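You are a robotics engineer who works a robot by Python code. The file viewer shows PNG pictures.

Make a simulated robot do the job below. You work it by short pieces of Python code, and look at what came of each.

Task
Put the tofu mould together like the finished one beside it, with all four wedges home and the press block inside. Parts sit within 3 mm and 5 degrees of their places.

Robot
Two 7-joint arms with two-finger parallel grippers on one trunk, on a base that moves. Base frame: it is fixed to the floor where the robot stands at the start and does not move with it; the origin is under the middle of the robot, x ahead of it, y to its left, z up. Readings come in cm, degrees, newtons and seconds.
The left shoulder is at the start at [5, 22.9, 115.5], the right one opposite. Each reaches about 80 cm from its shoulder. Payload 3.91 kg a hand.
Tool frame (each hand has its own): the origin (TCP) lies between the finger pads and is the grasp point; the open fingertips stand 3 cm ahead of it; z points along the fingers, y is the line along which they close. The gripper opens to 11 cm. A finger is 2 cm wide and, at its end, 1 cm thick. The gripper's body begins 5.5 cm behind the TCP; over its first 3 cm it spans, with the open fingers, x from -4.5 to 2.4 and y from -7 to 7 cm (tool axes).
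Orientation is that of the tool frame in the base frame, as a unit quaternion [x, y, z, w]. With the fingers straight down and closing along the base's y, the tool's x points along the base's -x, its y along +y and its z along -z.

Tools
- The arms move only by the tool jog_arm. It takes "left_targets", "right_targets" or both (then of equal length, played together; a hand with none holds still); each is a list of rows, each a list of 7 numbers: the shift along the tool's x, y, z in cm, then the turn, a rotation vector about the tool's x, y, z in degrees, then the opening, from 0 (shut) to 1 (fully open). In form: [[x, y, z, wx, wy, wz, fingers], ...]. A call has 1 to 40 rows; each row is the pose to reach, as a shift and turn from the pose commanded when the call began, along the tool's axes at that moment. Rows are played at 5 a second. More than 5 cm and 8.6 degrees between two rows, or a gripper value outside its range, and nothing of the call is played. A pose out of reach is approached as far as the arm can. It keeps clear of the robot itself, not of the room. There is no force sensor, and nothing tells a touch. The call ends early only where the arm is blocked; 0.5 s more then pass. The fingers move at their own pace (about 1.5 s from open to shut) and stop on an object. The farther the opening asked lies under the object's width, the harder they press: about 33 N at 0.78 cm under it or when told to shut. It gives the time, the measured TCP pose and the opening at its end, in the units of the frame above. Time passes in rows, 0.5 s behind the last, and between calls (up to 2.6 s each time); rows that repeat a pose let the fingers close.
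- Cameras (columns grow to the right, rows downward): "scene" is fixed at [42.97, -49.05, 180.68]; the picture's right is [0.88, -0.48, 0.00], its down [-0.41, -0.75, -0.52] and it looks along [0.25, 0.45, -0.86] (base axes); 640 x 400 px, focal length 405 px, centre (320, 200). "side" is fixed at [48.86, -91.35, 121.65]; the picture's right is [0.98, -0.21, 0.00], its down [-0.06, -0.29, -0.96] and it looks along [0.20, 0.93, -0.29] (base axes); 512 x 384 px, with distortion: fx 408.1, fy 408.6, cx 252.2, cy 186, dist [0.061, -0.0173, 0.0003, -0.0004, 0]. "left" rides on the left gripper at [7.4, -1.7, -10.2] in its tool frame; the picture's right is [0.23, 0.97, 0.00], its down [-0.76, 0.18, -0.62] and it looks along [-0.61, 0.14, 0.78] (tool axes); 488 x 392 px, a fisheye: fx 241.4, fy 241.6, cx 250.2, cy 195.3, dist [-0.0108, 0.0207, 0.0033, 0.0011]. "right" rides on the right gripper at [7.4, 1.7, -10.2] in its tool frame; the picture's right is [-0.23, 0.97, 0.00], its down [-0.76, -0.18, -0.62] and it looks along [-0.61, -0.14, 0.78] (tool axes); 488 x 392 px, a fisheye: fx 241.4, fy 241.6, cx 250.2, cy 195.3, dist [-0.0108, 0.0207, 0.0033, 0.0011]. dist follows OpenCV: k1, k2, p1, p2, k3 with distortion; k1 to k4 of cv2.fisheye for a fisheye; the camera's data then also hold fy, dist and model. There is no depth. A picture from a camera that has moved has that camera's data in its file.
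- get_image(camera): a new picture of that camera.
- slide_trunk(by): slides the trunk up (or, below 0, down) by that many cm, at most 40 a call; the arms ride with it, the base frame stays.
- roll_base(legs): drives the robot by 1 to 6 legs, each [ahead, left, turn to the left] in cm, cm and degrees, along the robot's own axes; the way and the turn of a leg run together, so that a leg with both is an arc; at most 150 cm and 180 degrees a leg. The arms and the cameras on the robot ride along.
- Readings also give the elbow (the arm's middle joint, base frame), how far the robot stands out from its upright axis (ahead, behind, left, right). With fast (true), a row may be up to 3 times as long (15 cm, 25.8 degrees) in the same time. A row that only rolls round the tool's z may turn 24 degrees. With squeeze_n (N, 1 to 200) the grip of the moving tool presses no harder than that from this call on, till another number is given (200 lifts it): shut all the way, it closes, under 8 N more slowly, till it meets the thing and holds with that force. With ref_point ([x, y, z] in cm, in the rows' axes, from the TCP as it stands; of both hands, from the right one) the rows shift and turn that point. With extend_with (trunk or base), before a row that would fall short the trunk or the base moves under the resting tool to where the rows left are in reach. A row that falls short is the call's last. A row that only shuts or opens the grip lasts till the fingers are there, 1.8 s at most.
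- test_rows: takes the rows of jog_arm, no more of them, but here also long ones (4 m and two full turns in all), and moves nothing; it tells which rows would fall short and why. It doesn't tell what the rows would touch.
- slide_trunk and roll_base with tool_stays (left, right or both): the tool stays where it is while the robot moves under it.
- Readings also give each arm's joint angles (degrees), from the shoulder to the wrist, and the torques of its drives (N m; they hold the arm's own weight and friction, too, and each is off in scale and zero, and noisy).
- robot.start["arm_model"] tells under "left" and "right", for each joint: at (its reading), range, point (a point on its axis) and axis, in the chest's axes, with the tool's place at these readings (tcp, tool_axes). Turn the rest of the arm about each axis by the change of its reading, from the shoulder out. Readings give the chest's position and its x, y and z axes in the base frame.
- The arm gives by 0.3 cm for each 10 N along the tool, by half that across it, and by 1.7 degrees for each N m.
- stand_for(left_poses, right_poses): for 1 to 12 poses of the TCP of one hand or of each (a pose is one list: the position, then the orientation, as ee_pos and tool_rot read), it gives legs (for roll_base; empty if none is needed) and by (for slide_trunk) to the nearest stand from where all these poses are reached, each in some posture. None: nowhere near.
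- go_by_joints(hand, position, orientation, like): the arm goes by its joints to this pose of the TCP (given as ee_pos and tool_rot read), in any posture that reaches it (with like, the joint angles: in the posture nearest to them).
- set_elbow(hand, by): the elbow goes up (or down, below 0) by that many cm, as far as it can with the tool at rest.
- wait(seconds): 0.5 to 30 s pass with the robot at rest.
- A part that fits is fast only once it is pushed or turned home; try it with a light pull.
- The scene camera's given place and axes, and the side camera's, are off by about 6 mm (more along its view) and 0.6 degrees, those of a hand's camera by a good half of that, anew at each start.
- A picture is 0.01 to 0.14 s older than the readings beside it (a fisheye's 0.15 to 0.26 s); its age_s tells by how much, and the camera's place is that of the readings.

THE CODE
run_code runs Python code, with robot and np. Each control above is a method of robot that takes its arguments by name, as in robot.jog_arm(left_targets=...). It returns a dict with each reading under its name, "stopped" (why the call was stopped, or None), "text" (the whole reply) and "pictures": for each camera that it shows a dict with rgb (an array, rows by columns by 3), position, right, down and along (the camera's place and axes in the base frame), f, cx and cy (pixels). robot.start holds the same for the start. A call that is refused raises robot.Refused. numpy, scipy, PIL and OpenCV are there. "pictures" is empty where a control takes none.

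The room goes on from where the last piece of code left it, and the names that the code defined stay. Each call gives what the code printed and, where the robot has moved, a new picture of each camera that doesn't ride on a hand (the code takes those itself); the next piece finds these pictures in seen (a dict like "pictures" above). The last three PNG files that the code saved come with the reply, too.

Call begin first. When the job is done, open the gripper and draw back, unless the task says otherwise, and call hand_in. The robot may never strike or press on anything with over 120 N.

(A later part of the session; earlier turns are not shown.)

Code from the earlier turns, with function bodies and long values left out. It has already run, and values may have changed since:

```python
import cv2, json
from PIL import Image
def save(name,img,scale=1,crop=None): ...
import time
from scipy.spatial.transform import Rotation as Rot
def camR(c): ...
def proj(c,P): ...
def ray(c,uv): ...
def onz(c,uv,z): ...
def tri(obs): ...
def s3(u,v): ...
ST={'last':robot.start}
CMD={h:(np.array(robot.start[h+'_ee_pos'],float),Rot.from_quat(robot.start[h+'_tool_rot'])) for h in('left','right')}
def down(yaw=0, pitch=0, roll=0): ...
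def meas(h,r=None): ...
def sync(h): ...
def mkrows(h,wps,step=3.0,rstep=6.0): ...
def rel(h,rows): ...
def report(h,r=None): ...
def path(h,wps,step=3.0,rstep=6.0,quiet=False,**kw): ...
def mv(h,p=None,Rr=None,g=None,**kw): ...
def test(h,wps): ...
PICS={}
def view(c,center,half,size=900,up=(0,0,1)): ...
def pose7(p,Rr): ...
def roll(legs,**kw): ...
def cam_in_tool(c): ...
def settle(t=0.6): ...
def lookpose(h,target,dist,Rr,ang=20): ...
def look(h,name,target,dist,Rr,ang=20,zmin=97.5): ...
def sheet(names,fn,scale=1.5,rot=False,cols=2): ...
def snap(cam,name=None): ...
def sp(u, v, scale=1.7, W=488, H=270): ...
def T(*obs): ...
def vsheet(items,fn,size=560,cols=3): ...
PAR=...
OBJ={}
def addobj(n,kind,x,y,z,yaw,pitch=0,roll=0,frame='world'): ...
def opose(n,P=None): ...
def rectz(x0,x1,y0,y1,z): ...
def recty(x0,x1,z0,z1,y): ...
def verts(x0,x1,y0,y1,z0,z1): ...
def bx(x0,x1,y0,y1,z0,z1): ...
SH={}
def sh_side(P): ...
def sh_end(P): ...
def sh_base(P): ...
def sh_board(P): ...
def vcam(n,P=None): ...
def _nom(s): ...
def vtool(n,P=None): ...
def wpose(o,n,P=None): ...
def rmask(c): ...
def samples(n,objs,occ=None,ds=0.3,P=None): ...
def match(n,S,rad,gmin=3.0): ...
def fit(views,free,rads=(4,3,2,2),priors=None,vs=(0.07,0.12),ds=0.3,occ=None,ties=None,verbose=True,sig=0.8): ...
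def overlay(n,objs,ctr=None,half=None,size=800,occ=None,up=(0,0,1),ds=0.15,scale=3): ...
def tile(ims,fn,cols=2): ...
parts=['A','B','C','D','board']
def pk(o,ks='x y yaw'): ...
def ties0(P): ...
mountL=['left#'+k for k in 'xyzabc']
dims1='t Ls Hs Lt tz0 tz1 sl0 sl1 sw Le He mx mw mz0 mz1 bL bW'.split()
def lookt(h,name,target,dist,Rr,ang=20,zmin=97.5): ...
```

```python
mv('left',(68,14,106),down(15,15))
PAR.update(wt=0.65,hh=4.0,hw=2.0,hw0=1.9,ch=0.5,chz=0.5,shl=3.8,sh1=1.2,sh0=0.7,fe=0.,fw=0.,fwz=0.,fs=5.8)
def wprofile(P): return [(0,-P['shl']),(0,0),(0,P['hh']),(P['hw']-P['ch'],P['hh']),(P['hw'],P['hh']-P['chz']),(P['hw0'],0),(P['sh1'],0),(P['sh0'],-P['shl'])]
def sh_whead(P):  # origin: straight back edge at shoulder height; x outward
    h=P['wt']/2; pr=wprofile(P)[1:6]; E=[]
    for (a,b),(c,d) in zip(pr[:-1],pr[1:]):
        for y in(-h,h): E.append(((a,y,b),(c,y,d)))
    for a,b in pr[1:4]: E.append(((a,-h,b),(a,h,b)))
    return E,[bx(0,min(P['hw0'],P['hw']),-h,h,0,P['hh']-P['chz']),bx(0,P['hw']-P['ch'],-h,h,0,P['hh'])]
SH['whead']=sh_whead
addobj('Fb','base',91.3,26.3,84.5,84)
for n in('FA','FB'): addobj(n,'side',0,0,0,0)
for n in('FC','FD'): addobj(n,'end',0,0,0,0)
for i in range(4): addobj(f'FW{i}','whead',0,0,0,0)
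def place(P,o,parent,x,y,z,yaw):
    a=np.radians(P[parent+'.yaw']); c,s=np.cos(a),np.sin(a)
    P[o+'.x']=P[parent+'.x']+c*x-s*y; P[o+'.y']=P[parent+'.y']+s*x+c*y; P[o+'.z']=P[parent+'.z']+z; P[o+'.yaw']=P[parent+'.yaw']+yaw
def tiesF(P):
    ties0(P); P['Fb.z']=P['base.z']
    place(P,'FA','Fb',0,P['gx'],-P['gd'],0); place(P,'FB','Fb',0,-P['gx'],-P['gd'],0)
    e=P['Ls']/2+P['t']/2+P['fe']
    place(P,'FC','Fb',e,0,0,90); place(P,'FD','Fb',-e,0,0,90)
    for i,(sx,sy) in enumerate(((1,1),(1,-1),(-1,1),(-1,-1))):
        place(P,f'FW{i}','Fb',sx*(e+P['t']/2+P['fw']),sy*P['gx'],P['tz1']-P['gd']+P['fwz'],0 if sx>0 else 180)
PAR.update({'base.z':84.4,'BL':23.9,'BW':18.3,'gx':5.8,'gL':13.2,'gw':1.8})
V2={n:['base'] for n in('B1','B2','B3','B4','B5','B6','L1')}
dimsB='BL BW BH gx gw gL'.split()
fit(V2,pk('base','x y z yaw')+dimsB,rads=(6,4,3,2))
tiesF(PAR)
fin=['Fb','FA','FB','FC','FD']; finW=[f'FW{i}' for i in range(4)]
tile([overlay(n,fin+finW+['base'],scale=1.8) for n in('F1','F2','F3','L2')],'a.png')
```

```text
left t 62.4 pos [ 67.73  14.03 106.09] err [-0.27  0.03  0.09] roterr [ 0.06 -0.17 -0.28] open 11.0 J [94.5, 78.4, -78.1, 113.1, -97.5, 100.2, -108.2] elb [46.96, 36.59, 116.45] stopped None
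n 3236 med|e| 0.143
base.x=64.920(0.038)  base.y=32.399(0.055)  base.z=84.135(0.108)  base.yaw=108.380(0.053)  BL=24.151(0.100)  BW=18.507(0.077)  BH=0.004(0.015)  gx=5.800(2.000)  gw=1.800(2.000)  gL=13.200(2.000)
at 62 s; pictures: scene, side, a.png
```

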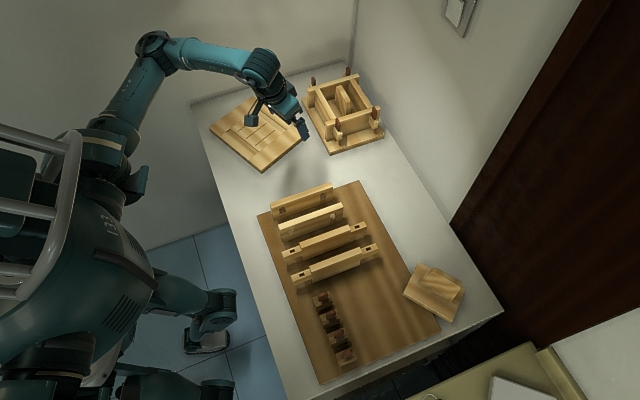

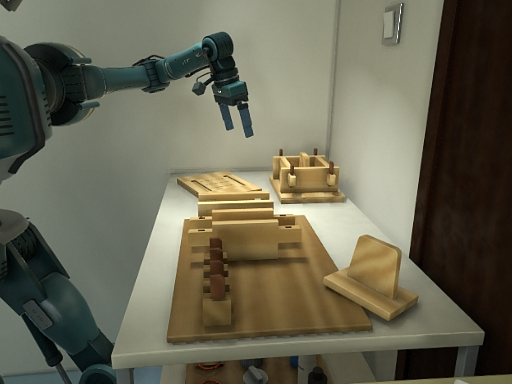

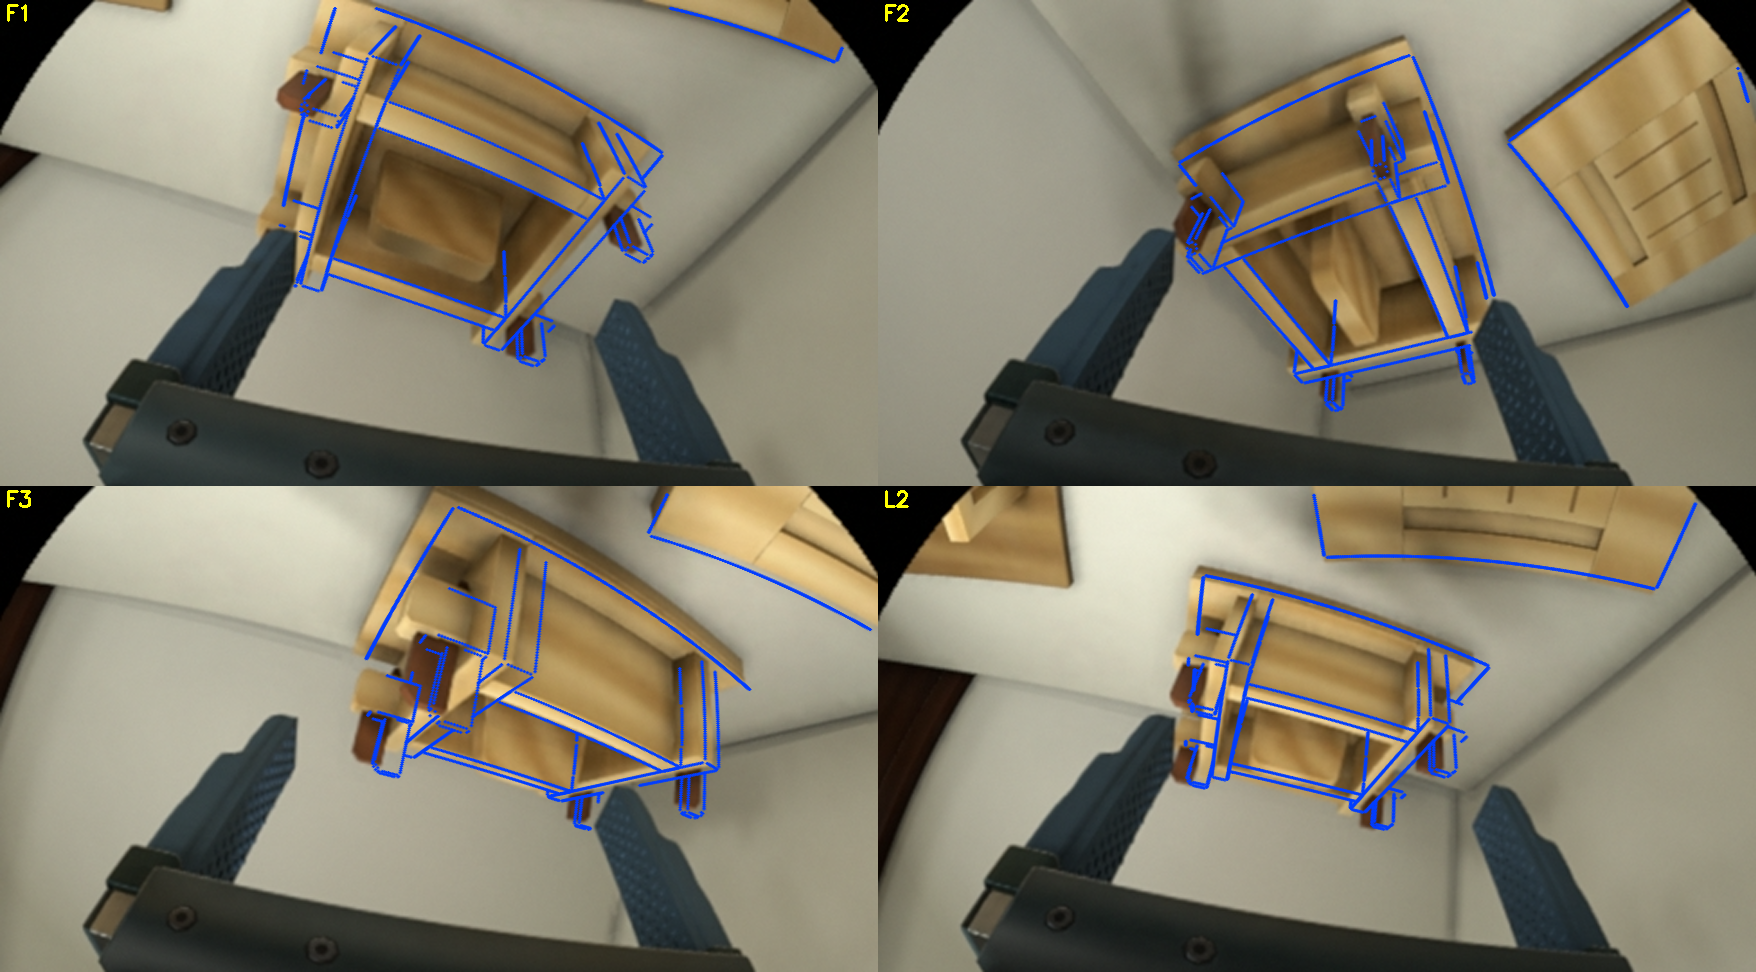

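```python
from scipy.spatial import cKDTree
_match0=match
def match(n,S,rad,gmin=3.0):
    S=_match0(n,S,rad,gmin)
    uv=np.vstack([d['uv'] for d in S]); nr=np.vstack([d['nr'] for d in S]); ids=np.concatenate([d['ei']+1000*i for i,d in enumerate(S)])
    if len(uv)==0: return S
    bad=np.zeros(len(uv),bool); pr=cKDTree(uv).query_pairs(5,output_type='ndarray')
    if len(pr):
        i,j=pr.T; dn=np.abs(((uv[j]-uv[i])*nr[i]).sum(1)); k=(ids[i]!=ids[j])&(np.abs((nr[i]*nr[j]).sum(1))>.9)&(dn<3.2)&(dn>.25)
        bad[i[k]]=True; bad[j[k]]=True
    a=0
    for d in S: d['w']=d['w']*~bad[a:a+len(d['t'])]; a+=len(d['t'])
    return S
PAR.update({'BH':1.5,'Fb.x':91.0,'Fb.y':25.4,'base.z':84.3,'BL':24.0,'BW':18.4})
for n in V2:
    for k in 'xyzabc': PAR[n+'@'+k]=0.
tiesF(PAR)
VF={n:fin for n in('F1','F2','F3','L2')}
fit(VF,pk('Fb'),rads=(8,6,4,3),ties=tiesF,occ=finW)
VA={n:parts+['base'] for n in('P1','P2','P3','P4','P5','P6','W1','W2','L0','L1')}
VA.update({n:['base'] for n in('B1','B2','B3','B4','B5','B6')})
VA.update({n:fin+finW+['base'] for n in('F1','F2','F3','L2')})
frA=mountL+sum([pk(o) for o in parts+['base','Fb']],[])+['board.z','base.z']+dims1+dimsB+'gd fe fw fwz wt hh hw hw0 ch chz'.split()
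t0=time.time(); fit(VA,frA,rads=(3,2.5,2,2),ties=tiesF); print(time.time()-t0)
for n in VA: print(n,np.array([PAR[n+'@'+k] for k in 'xyzabc']).round(2))
tile([overlay(n,fin+finW+['base'],scale=1.8) for n in('F1','F2','F3','L2','B4','B6')],'a.png')
```

```text
n 2955 med|e| 0.252
Fb.x=91.021(0.040)  Fb.y=24.988(0.044)  Fb.yaw=83.735(0.072)
n 17579 med|e| 0.162
left#x=-0.212(0.030)  left#y=-0.012(0.054)  left#z=0.359(0.056)  left#a=-0.180(0.038)  left#b=-0.154(0.049)  left#c=-0.051(0.047)  A.x=63.726(0.038)  A.y=-18.655(0.037)  A.yaw=-6.349(0.062)  B.x=64.437(0.035)  B.y=-12.170(0.034)  B.yaw=-6.383(0.060)  C.x=64.183(0.033)  C.y=-5.265(0.032)  C.yaw=-6.341(0.066)  D.x=64.917(0.032)  D.y=1.389(0.032)  D.yaw=-6.314(0.076)  board.x=65.638(0.040)  board.y=-18.864(0.042)  board.yaw=-6.366(0.055)  base.x=64.949(0.035)  base.y=32.342(0.039)  base.yaw=108.362(0.064)  Fb.x=91.244(0.049)  Fb.y=25.066(0.048)  Fb.yaw=83.657(0.080)  board.z=83.113(0.082)  base.z=84.015(0.080)  t=1.601(0.004)  Ls=12.986(0.026)  Hs=8.020(0.019)  Lt=4.692(0.021)  tz0=3.565(0.022)  tz1=6.511(0.019)  sl0=1.546(0.019)  sl1=2.804(0.018)  sw=0.751(0.016)  Le=17.178(0.023)  He=7.514(0.014)  mx=5.808(0.013)  mw=1.737(0.023)  mz0=3.001(0.044)  mz1=6.182(0.026)  bL=46.009(0.055)  bW=30.863(0.037)  BL=23.942(0.032)  BW=18.383(0.023)  BH=1.894(0.015)  gx=5.810(0.008)  gw=1.794(0.007)  gL=13.161(0.027)  gd=0.507(0.018)  fe=0.031(0.015)  fw=0.076(0.021)  fwz=-0.196(1.414)  wt=0.649(0.032)  hh=3.805(1.414)  hw=2.132(0.047)  hw0=2.117(0.051)  ch=0.499(0.088)  chz=0.587(0.117)
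19.448374271392822
P1 [ 0.07 -0.04 -0.03 -0.02  0.02 -0.04]
P2 [-0.02 -0.06  0.03  0.04  0.08  0.16]
P3 [-0.03 -0.02  0.08  0.03  0.25  0.03]
P4 [ 0.01  0.09  0.01 -0.05 -0.04 -0.03]
P5 [-0.03  0.   -0.06  0.04  0.08  0.02]
P6 [ 0.02  0.06 -0.01  0.01  0.04  0.03]
W1 [-0.02  0.    0.04  0.02  0.03 -0.27]
W2 [ 0.01 -0.03 -0.03 -0.13  0.07 -0.07]
L0 [ 0.08 -0.   -0.06  0.11 -0.11  0.06]
L1 [-0.12 -0.11 -0.05 -0.13  0.09  0.08]
B1 [ 0.06 -0.03  0.02 -0.07 -0.15 -0.02]
B2 [ 0.    0.07  0.    0.07  0.01 -0.  ]
B3 [-0.05 -0.02  0.01 -0.04  0.05  0.06]
B4 [ 0.06 -0.03  0.04  0.02 -0.07 -0.05]
B5 [ 0.05  0.07 -0.04  0.01 -0.05 -0.11]
B6 [ 0.03  0.02 -0.06 -0.03 -0.05 -0.07]
F1 [-0.01 -0.05  0.03  0.   -0.04 -0.08]
F2 [-0.02 -0.03 -0.01 -0.   -0.02 -0.03]
F3 [ 0.2   0.12 -0.   -0.04 -0.1  -0.02]
L2 [-0.29  0.    0.07 -0.15  0.44  0.22]
at 62 s; pictures: a.png
```

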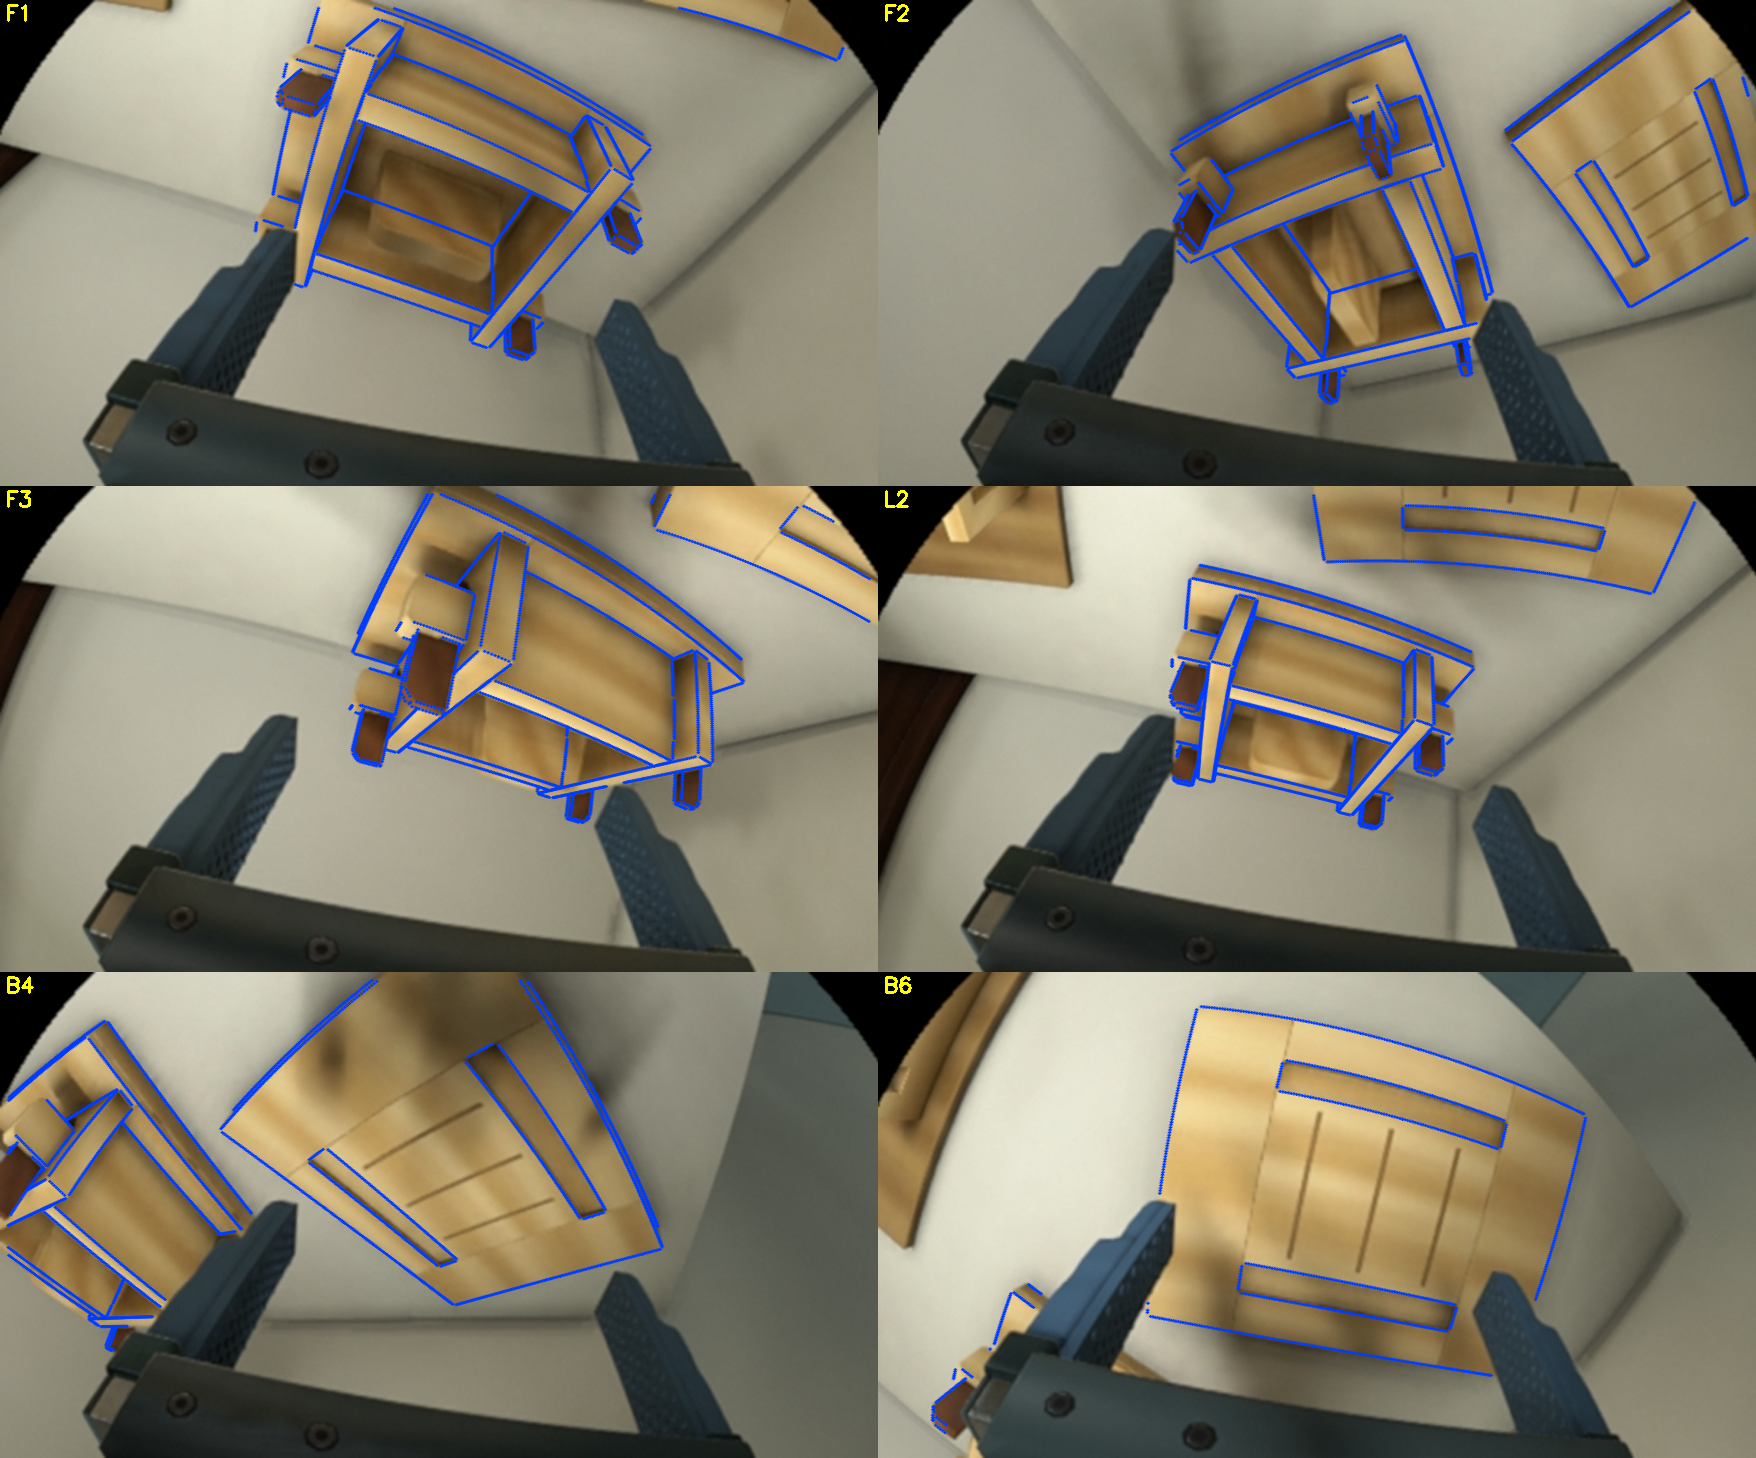

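```python
PAR.update(t=1.6,Ls=13.0,Hs=8.0,tz0=3.5,tz1=6.5,He=7.5,Le=17.2,mx=5.8,gx=5.8,gd=0.5,fwz=0,hh=3.6)
VA.pop('L2'); VA.pop('L1')
frB=[k for k in frA if k not in 't Ls Hs tz0 tz1 He Le mx gx gd fwz'.split()]
fit(VA,frB,rads=(2,1.5),ties=tiesF)
for n in VA:
    c=PICS[n]
    if 'cmd' in c:
        p,Rr=vtool(n); print(n,(p-c['cmd'][0]).round(2),np.degrees((Rr*c['cmd'][1].inv()).as_rotvec()).round(2),' vs read',(p-c['tcp'][0]).round(2),np.degrees((Rr*c['tcp'][1].inv()).as_rotvec()).round(2))
# fingers in the picture, by the calibrated camera
v=vcam('B6'); p,Rr=vtool('B6'); im=cv2.resize(v['rgb'][100:260],None,fx=3.5,fy=3.5,interpolation=cv2.INTER_CUBIC)
for y in(-5.5,5.5):
    for a,b in[((-1,y,3),(1,y,3)),((1,y,3),(1,y,-3)),((-1,y,3),(-1,y,-3)),((1,y,3),(1,y+np.sign(y),3))]:
        X=np.linspace(a,b,25); q=(proj(v,Rr.apply(X)+p)-[0,100]+.5)*3.5-.5
        for u in q: cv2.circle(im,(int(u[0]),int(u[1])),1,(255,0,0),-1)
Image.fromarray(im).save('a.png')
```

```text
n 15508 med|e| 0.156
left#x=-0.175(0.031)  left#y=-0.084(0.057)  left#z=0.461(0.061)  left#a=-0.224(0.039)  left#b=-0.100(0.052)  left#c=-0.098(0.050)  A.x=63.747(0.038)  A.y=-18.613(0.033)  A.yaw=-6.265(0.065)  B.x=64.444(0.035)  B.y=-12.124(0.033)  B.yaw=-6.302(0.063)  C.x=64.176(0.033)  C.y=-5.218(0.033)  C.yaw=-6.247(0.070)  D.x=64.899(0.032)  D.y=1.440(0.034)  D.yaw=-6.207(0.082)  board.x=65.664(0.040)  board.y=-18.791(0.036)  board.yaw=-6.266(0.058)  base.x=64.869(0.038)  base.y=32.352(0.035)  base.yaw=108.452(0.070)  Fb.x=91.159(0.037)  Fb.y=25.134(0.050)  Fb.yaw=83.807(0.087)  board.z=83.014(0.079)  base.z=83.935(0.079)  Lt=4.689(0.020)  sl0=1.539(0.018)  sl1=2.797(0.017)  sw=0.751(0.016)  mw=1.742(0.028)  mz0=3.060(0.045)  mz1=6.159(0.027)  bL=45.931(0.033)  bW=30.852(0.021)  BL=23.922(0.020)  BW=18.361(0.012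)  BH=1.902(0.017)  gw=1.795(0.007)  gL=13.147(0.024)  fe=0.015(0.010)  fw=0.077(0.021)  wt=0.655(0.033)  hh=3.596(0.025)  hw=2.124(0.056)  hw0=2.102(0.069)  ch=0.560(0.127)  chz=0.592(0.153)
P5 [ 0.02 -0.07  0.03] [-0.26 -0.01  0.04]  vs read [-0.    0.16 -0.03] [-0.03 -0.02  0.  ]
P6 [0.02 0.03 0.01] [-0.2  0.   0. ]  vs read [0.01 0.01 0.04] [ 0.03 -0.01 -0.04]
W1 [ 0.03 -0.27  0.11] [ 0.04  0.02 -0.2 ]  vs read [ 0.1  -0.14 -0.03] [ 0.04  0.02 -0.36]
W2 [ 0.09 -0.19  0.09] [-0.28  0.13 -0.05]  vs read [ 0.02  0.02 -0.02] [-0.08  0.02 -0.05]
B1 [-0.03 -0.15 -0.02] [-0.37  0.01 -0.08]  vs read [-0.06 -0.1   0.02] [-0.02 -0.05 -0.03]
B2 [ 0.07 -0.18 -0.02] [-0.25 -0.03 -0.09]  vs read [ 0.15 -0.09 -0.06] [ 0.04  0.15 -0.02]
B3 [ 0.15 -0.17 -0.05] [-0.23  0.    0.24]  vs read [ 0.3  -0.    0.04] [-0.07  0.03  0.01]
B4 [ 0.02 -0.14 -0.07] [-0.11  0.13  0.06]  vs read [ 0.11 -0.1   0.11] [ 0.08 -0.06 -0.18]
B5 [ 0.07 -0.22  0.  ] [-0.39 -0.05  0.1 ]  vs read [ 0.04 -0.19 -0.01] [ 0.04  0.14 -0.02]
B6 [ 0.07 -0.22  0.  ] [-0.19 -0.09  0.17]  vs read [ 0.11  0.04 -0.01] [-0.08  0.1  -0.04]
F1 [ 0.13 -0.01  0.13] [-0.27  0.01  0.27]  vs read [ 0.08 -0.03  0.05] [-0.05 -0.04  0.1 ]
F2 [ 0.07 -0.1   0.11] [-0.2  -0.01 -0.04]  vs read [ 0.13 -0.03  0.08] [ 0.02 -0.01  0.17]
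F3 [ 0.14 -0.2  -0.09] [-0.38  0.09  0.05]  vs read [ 0.08  0.11 -0.04] [-0.01 -0.09 -0.  ]
at 62 s; pictures: a.png
```

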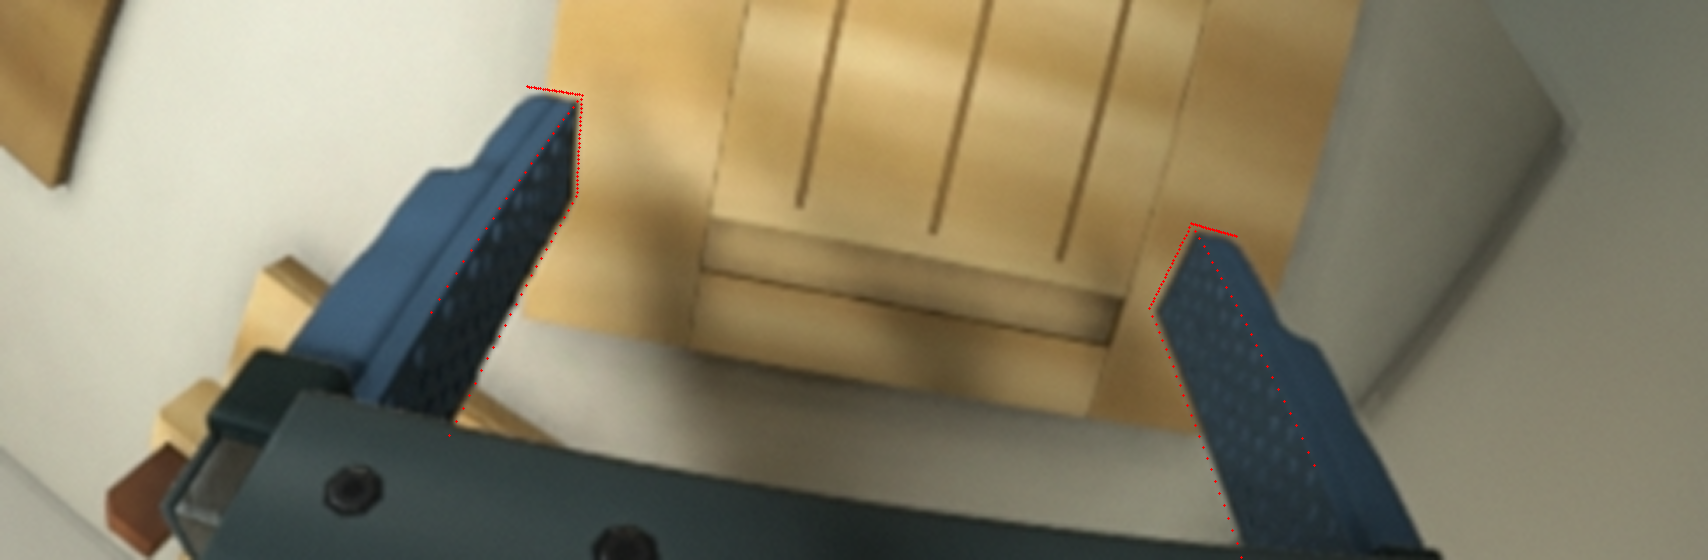

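```python
ns=[n for n in VA if 'cmd' in PICS[n]]
dR=Rot.from_rotvec(np.mean([(vtool(n)[1]*PICS[n]['cmd'][1].inv()).as_rotvec() for n in ns],0))
dt=np.mean([vtool(n)[0]-dR.apply(PICS[n]['cmd'][0]) for n in ns],0)
CMD['left']=(dR.apply(CMD['left'][0])+dt,dR*CMD['left'][1])
CNT=[0]
def shot(h='left',wait=0.6,pre='s'):
    if wait: settle(wait)
    CNT[0]+=1; n=f'{pre}{CNT[0]}'; snap(h,n); return n
def locate(n,objs,free=(),rads=(3,2,1.5),occ=None,verbose=True,**kw):
    fit({n:objs},list(free),rads=rads,occ=occ,verbose=verbose,**kw)
    p,Rr=vtool(n); c=PICS[n]
    if verbose: print(n,'true tcp',p,'minus cmd',(p-c['cmd'][0]).round(3),np.degrees((Rr*c['cmd'][1].inv()).as_rotvec()).round(2))
    return p,Rr
def aim(n,pt,Rt):
    """command that should bring the true tool to (pt,Rt), given the error seen in view n"""
    p,Rr=vtool(n); cp,cR=PICS[n]['cmd']
    return np.array(pt)-(p-cp),(cR*Rr.inv())*Rt
def grasp_pose(o,dz):
    p,Rr=opose(o); return p+[0,0,dz],down(PAR[o+'.yaw'])
gp,gR=grasp_pose('B',7.0)
path('left',[((66,-5,104),down(-6.3),0.42),(gp+[0,0,6],gR)])
n=shot(); locate(n,parts)
pc,Rc=aim(n,gp,gR)
mv('left',pc+[0,0,6],Rc); mv('left',pc,Rc,step=1.5)
n=shot(); p,Rr=locate(n,parts); print('to goal',p-gp,np.degrees((Rr*gR.inv()).as_rotvec()))
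Image.fromarray(overlay(n,parts)).save('a.png')
```

```text
left t 65.1 pos [ 64.35 -12.03  95.83] err [-0.094  0.094 -0.184] roterr [0.01 0.23 0.23] open 4.64 J [86.6, 36.4, -86.5, 93.1, -92.4, 91.7, -105.0] elb [57.99, 17.21, 113.95] stopped None
n 778 med|e| 0.145

s1 true tcp [ 64.391 -12.041  95.77 ] minus cmd [-0.053  0.083 -0.244] [-0.03  0.3   0.2 ]
left t 66.3 pos [ 64.36 -12.24  96.14] err [-0.138 -0.034 -0.119] roterr [-0.05 -0.05 -0.03] open 4.64 J [87.0, 36.3, -86.4, 93.3, -92.6, 91.9, -105.0] elb [57.86, 17.25, 114.1] stopped None
left t 67.5 pos [ 64.41 -12.05  90.26] err [-0.088  0.156  0.001] roterr [-0.04  0.07  0.08] open 4.64 J [83.0, 36.0, -91.1, 92.2, -96.1, 85.0, -105.4] elb [57.75, 17.09, 112.06] stopped None
n 589 med|e| 0.19

s2 true tcp [ 64.432 -12.088  90.062] minus cmd [-0.066  0.118 -0.197] [0.04 0.15 0.1 ]
to goal [-0.012  0.036  0.048] [ 0.065 -0.144 -0.105]
at 68 s; pictures: scene, side, a.png
```

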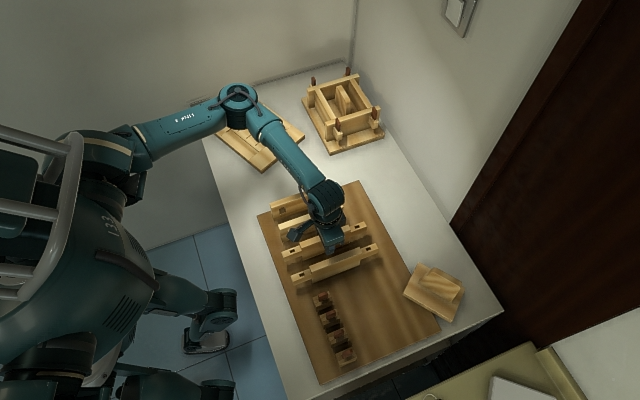

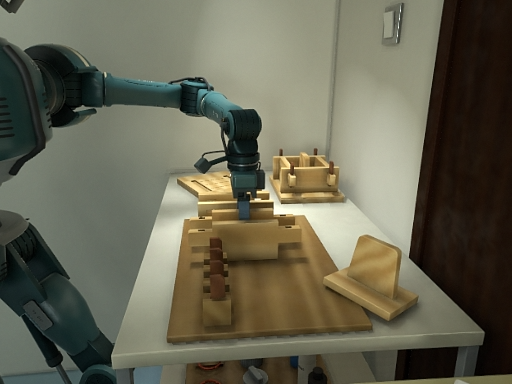

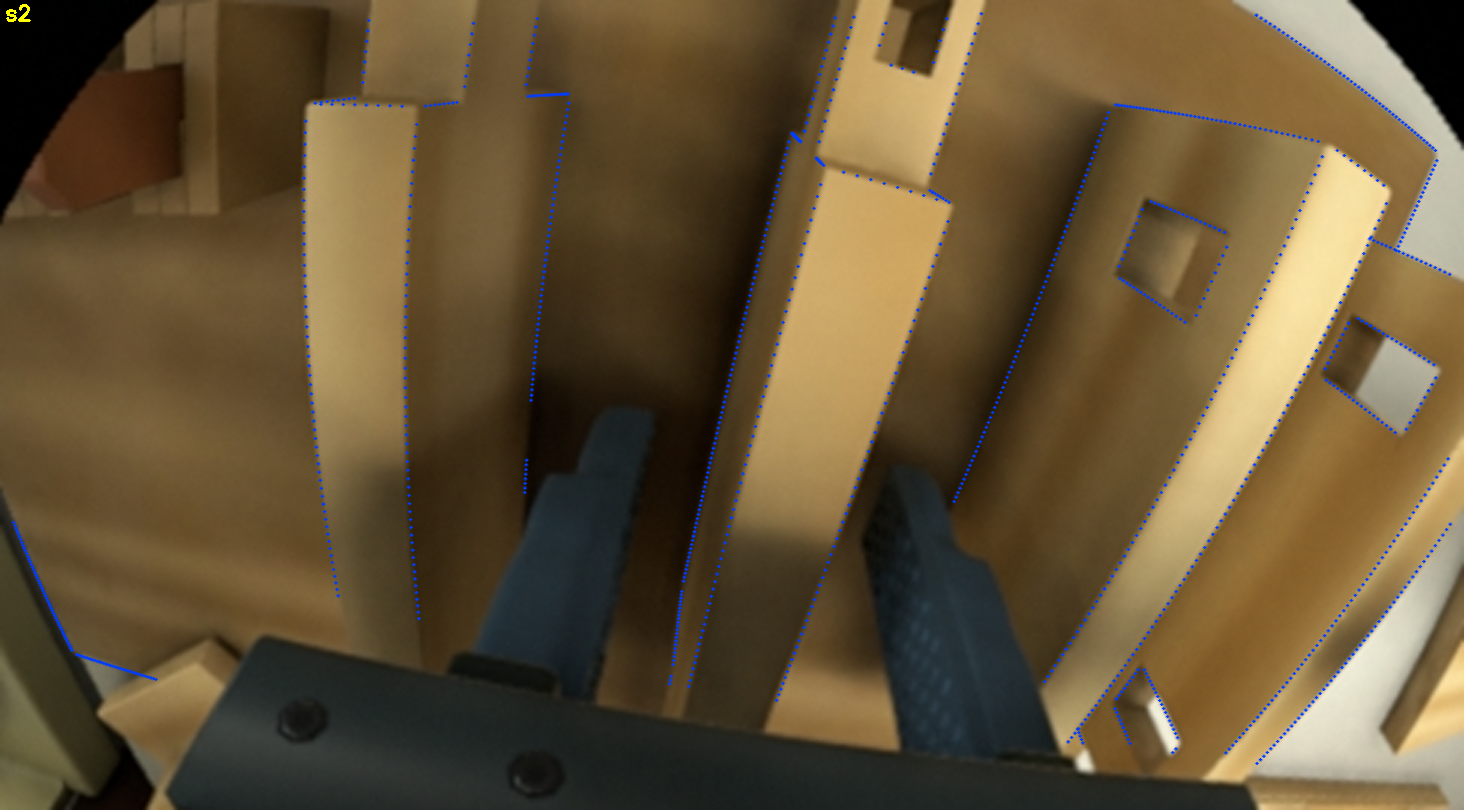

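```python
def grip(h,g,**kw): return mv(h,None,None,g,**kw)
def to_tool(o,n):
    p,Rr=opose(o); tp,tR=vtool(n); q=tR.inv().apply(p-tp); e=(tR.inv()*Rr).as_euler('ZYX',degrees=True)
    addobj(o,OBJ[o]['kind'],*q,*e,frame='tool')
def to_world(o,n,on='base'):
    p,Rr=wpose(o,n); addobj(o,OBJ[o]['kind'],*p,*Rr.as_euler('ZYX',degrees=True)); OBJ[o]['on']=on
def show(o): print(o,OBJ[o]['frame'],np.array([PAR[o+'.'+k] for k in('x','y','z','yaw','pitch','roll')]))
ALL6='x y z yaw pitch roll'
grip('left',0.0)
n1=shot(); locate(n1,['A','C','D','board'],occ=['B']); to_tool('B',n1); show('B')
p0=CMD['left'][0].copy()
mv('left',p0+[0,0,2],step=1); mv('left',p0+[0,0,11])
n2=shot()
def inhand(o,s=(.15,.15,.15,.3,.5,.3)): return {o+'.'+k:(PAR[o+'.'+k],v) for k,v in zip(ALL6.split(),s)}
fit({n1:['A','B','C','D','board'],n2:['A','B','C','D','board']},pk('B',ALL6),rads=(3,2,1.5),priors=inhand('B'))
Image.fromarray(overlay(n2,parts)).save('a.png')
```

```text
left t 69.0 pos [ 64.41 -12.1   90.27] err [-0.088  0.106  0.011] roterr [-0.15  0.08 -0.03] open 1.55 J [83.0, 35.9, -91.1, 92.1, -96.1, 85.0, -105.4] elb [57.75, 17.09, 112.06] stopped None
n 460 med|e| 0.19

s3 true tcp [ 64.43  -12.096  90.071] minus cmd [-0.067  0.11  -0.187] [0.01 0.21 0.09]
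B tool [ -0.007  -0.032   7.057 179.887  -0.083 179.951]
left t 70.5 pos [ 64.4  -12.01  92.33] err [-0.098  0.196  0.071] roterr [-0.15  0.08 -0.03] open 1.55 J [84.8, 36.3, -90.0, 92.9, -94.5, 87.2, -105.2] elb [57.62, 17.36, 112.9] stopped None
left t 71.5 pos [ 64.45 -12.18 101.28] err [-0.048  0.026  0.021] roterr [-0.04  0.07  0.08] open 1.55 J [92.9, 35.8, -85.0, 92.3, -87.6, 96.6, -105.2] elb [58.22, 16.94, 116.89] stopped None
n 1447 med|e| 0.167
B.x=0.016(0.044)  B.y=0.043(0.016)  B.z=7.141(0.049)  B.yaw=179.963(0.094)  B.pitch=-0.257(0.327)  B.roll=179.879(0.103)
at 72 s; pictures: scene, side, a.png
```

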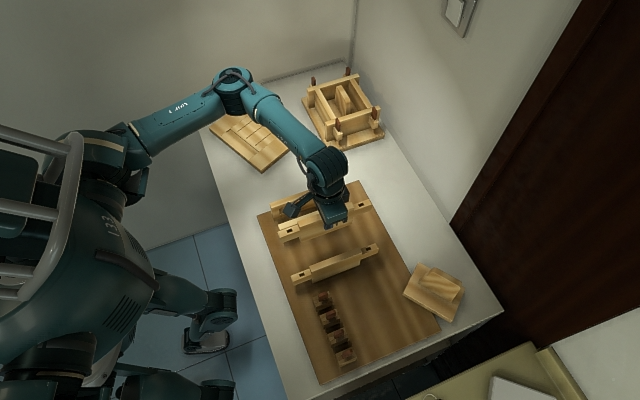

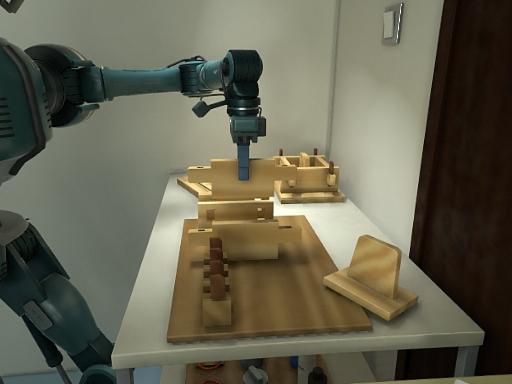

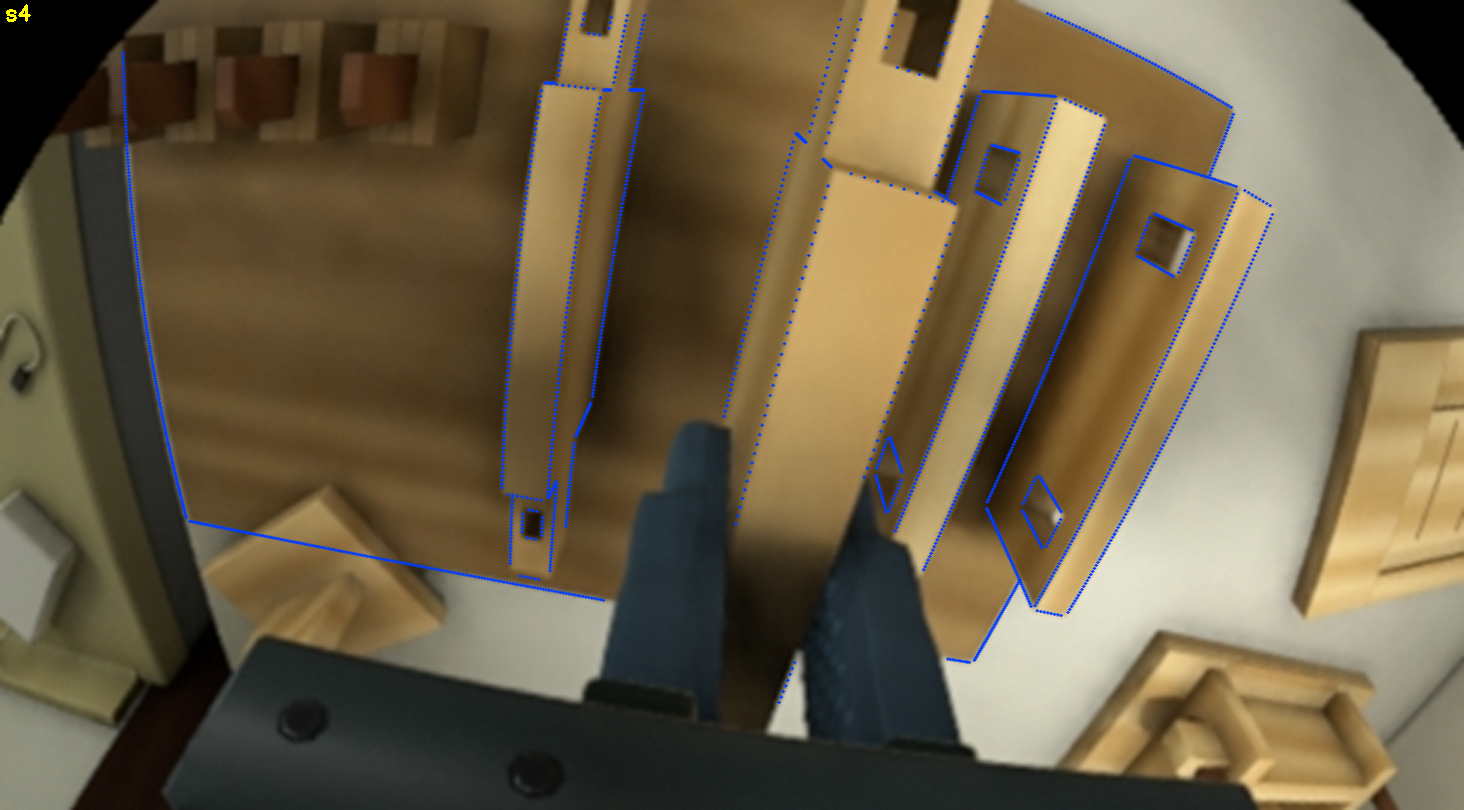

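```python
def inbase(x,y,z,yaw,b='base'):
    p,Rr=opose(b); return p+Rr.apply([x,y,z]),Rr*Rot.from_euler('z',yaw,degrees=True)
def tool_for(o,p,Rr):
    q,Q=opose(o); tR=Rr*Q.inv(); return p-tR.apply(q),tR
def relto(o,n,b='base'):
    p,Rr=wpose(o,n); bp,bR=opose(b); return bR.inv().apply(p-bp),(bR.inv()*Rr).as_euler('ZYX',degrees=True)
PAR['B.pitch']=-0.12; PAR['B.z']=7.1
tp,tR=tool_for('B',*inbase(0,-5.8,1.0,0))
test('left',[((66,15,102),down(60)),(tp+[0,0,7],tR),(tp,tR)])
path('left',[((66,15,102),down(60)),(tp+[0,0,7],tR)],step=2.5,rstep=5)
n=shot(); locate(n,['base'],occ=['B']); print(relto('B',n))
pc,Rc=aim(n,tp,tR); mv('left',pc,Rc,step=1.5)
n=shot(); locate(n,['base','B']); print(relto('B',n))
Image.fromarray(overlay(n,['base','B'])).save('a.png')
```

```text
every row is in reach
left t 77.3 pos [70.39 34.33 99.07] err [-0.035  0.123  0.035] roterr [ 0.03  0.19 -0.02] open 1.55 J [83.8, 91.5, -79.4, 82.8, -90.4, 94.8, -55.7] elb [41.3, 40.42, 115.73] stopped None
n 325 med|e| 0.171

s5 true tcp [70.423 34.321 99.08 ] minus cmd [-0.002  0.114  0.046] [0.03 0.2  0.  ]
(array([ 0.12 , -5.812,  8.046]), array([ 0.002, -0.091,  0.178]))
left t 79.4 pos [70.17 34.16 91.91] err [-0.257  0.067 -0.079] roterr [-0.05  0.05 -0.02] open 1.55 J [76.1, 91.2, -85.0, 82.7, -88.5, 81.3, -55.7] elb [41.37, 40.25, 115.39] stopped None
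n 353 med|e| 0.21

s6 true tcp [70.401 34.239 91.918] minus cmd [-0.026  0.146 -0.07 ] [-0.04  0.04  0.02]
(array([ 0.024, -5.803,  0.884]), array([ 0.02 ,  0.115, -0.13 ]))
at 80 s; pictures: scene, side, a.png
```

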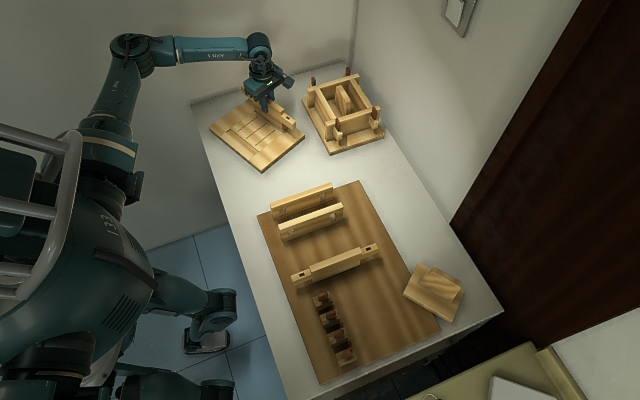

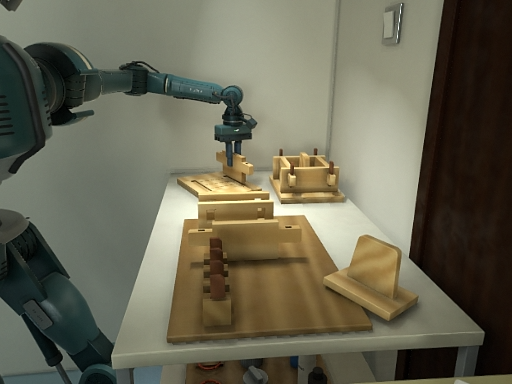

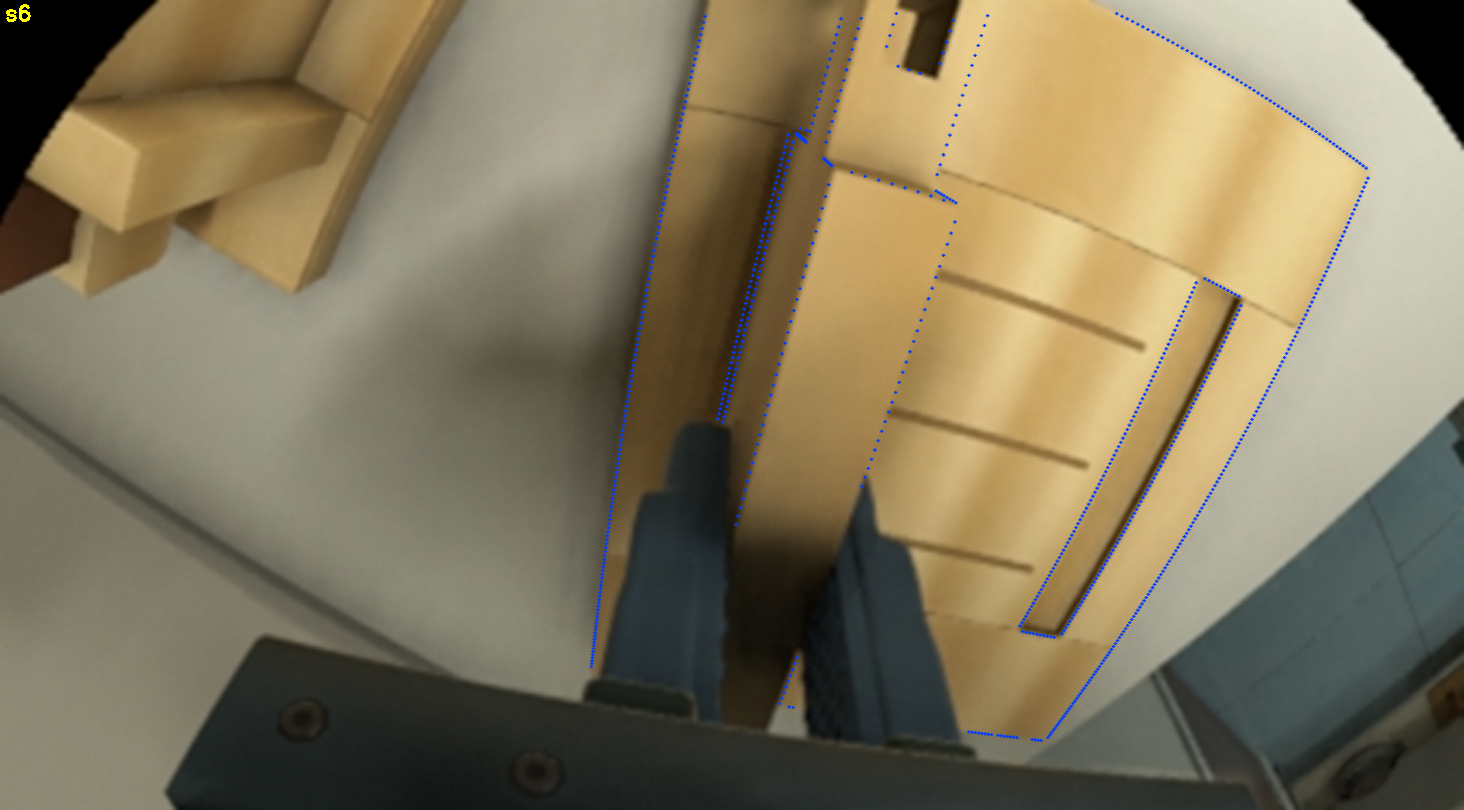

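```python
def nudge(o,n,x,y,z,yaw,rot=False,step=0.4,h='left',**kw):
    """move so that the held part o comes to this place in the base's frame (by the last measured view)"""
    tp,tR=tool_for(o,*inbase(x,y,z,yaw))
    if rot: pc,Rc=aim(n,tp,tR)
    else:
        p,_=wpose(o,n); pc=CMD[h][0]+inbase(x,y,z,yaw)[0]-p; Rc=CMD[h][1]
    return mv(h,pc,Rc,step=step,**kw)
nudge('B',n,0,-5.8,0.2,0)
n=shot(); locate(n,['base','B']); print(relto('B',n))
nudge('B',n,0,-5.8,-0.3,0,step=.25)
n=shot(); locate(n,['base','B']); print(relto('B',n))
Image.fromarray(overlay(n,['base','B'])).save('a.png')
```

```text
left t 80.8 pos [70.44 34.22 91.24] err [ 0.008  0.151 -0.065] roterr [ 0.02  0.14 -0.02] open 1.55 J [75.5, 90.9, -85.4, 82.5, -88.4, 80.3, -55.7] elb [41.37, 40.56, 115.4] stopped None
n 325 med|e| 0.207

s7 true tcp [70.464 34.169 91.296] minus cmd [ 0.032  0.1   -0.009] [-0.09  0.05  0.05]
(array([-0.068, -5.838,  0.262]), array([ 0.045,  0.16 , -0.104]))
left t 82.3 pos [70.15 34.11 90.69] err [-0.224 -0.012 -0.053] roterr [-0.14  0.11 -0.02] open 1.55 J [75.0, 90.9, -85.7, 82.6, -88.3, 79.4, -55.6] elb [40.94, 40.3, 115.26] stopped None
n 330 med|e| 0.237

s8 true tcp [70.394 34.154 90.819] minus cmd [0.02  0.032 0.075] [-0.09  0.14 -0.02]
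(array([-0.058, -5.756, -0.216]), array([-0.027,  0.136, -0.02 ]))
at 83 s; pictures: scene, side, a.png
```

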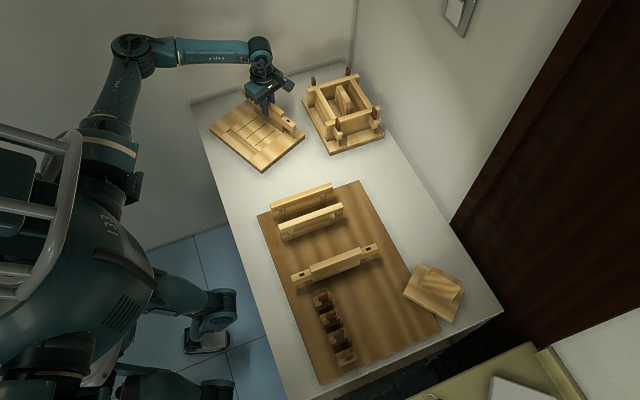

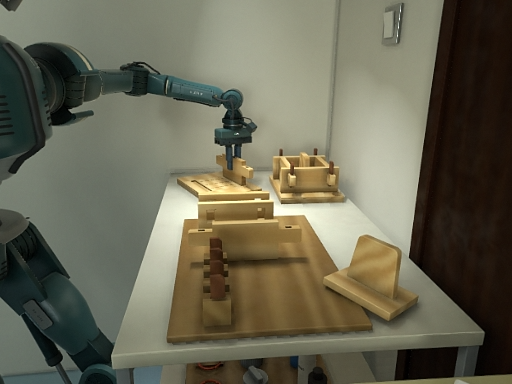

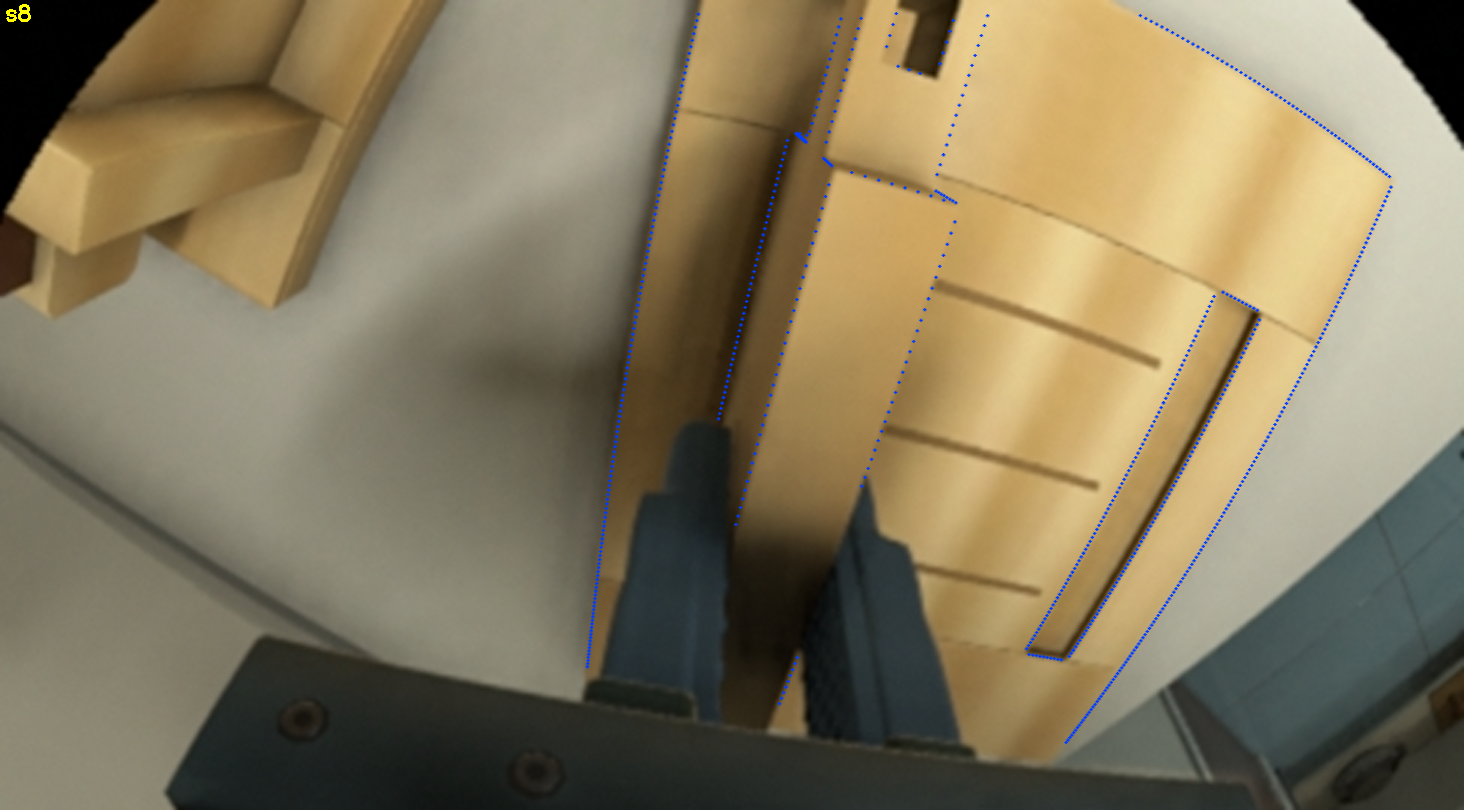

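```python
print(ST['last']['left_joint torques'])
mv('left',CMD['left'][0]+[0,0,-0.36],step=.2)
n=shot(); locate(n,['base','B']); print(relto('B',n)); print(ST['last']['left_joint torques'])
```

```text
[5.77, 3.12, 5.48, -0.47, 0.02, -0.09, 0.07]
left t 83.7 pos [70.27 34.28 90.59] err [-0.104  0.158  0.207] roterr [ 0.16  0.32 -0.02] open 1.55 J [74.6, 90.7, -86.0, 82.3, -88.4, 79.0, -55.5] elb [41.65, 40.34, 115.35] stopped None
n 326 med|e| 0.238

s9 true tcp [70.397 34.174 90.447] minus cmd [0.022 0.052 0.063] [0.06 0.13 0.04]
(array([-0.022, -5.772, -0.588]), array([ 0.041, -0.004, -0.075]))
[5.1, 3.53, 4.71, -0.69, 0.04, -0.2, -0.03]
at 84 s; pictures: scene, side
```

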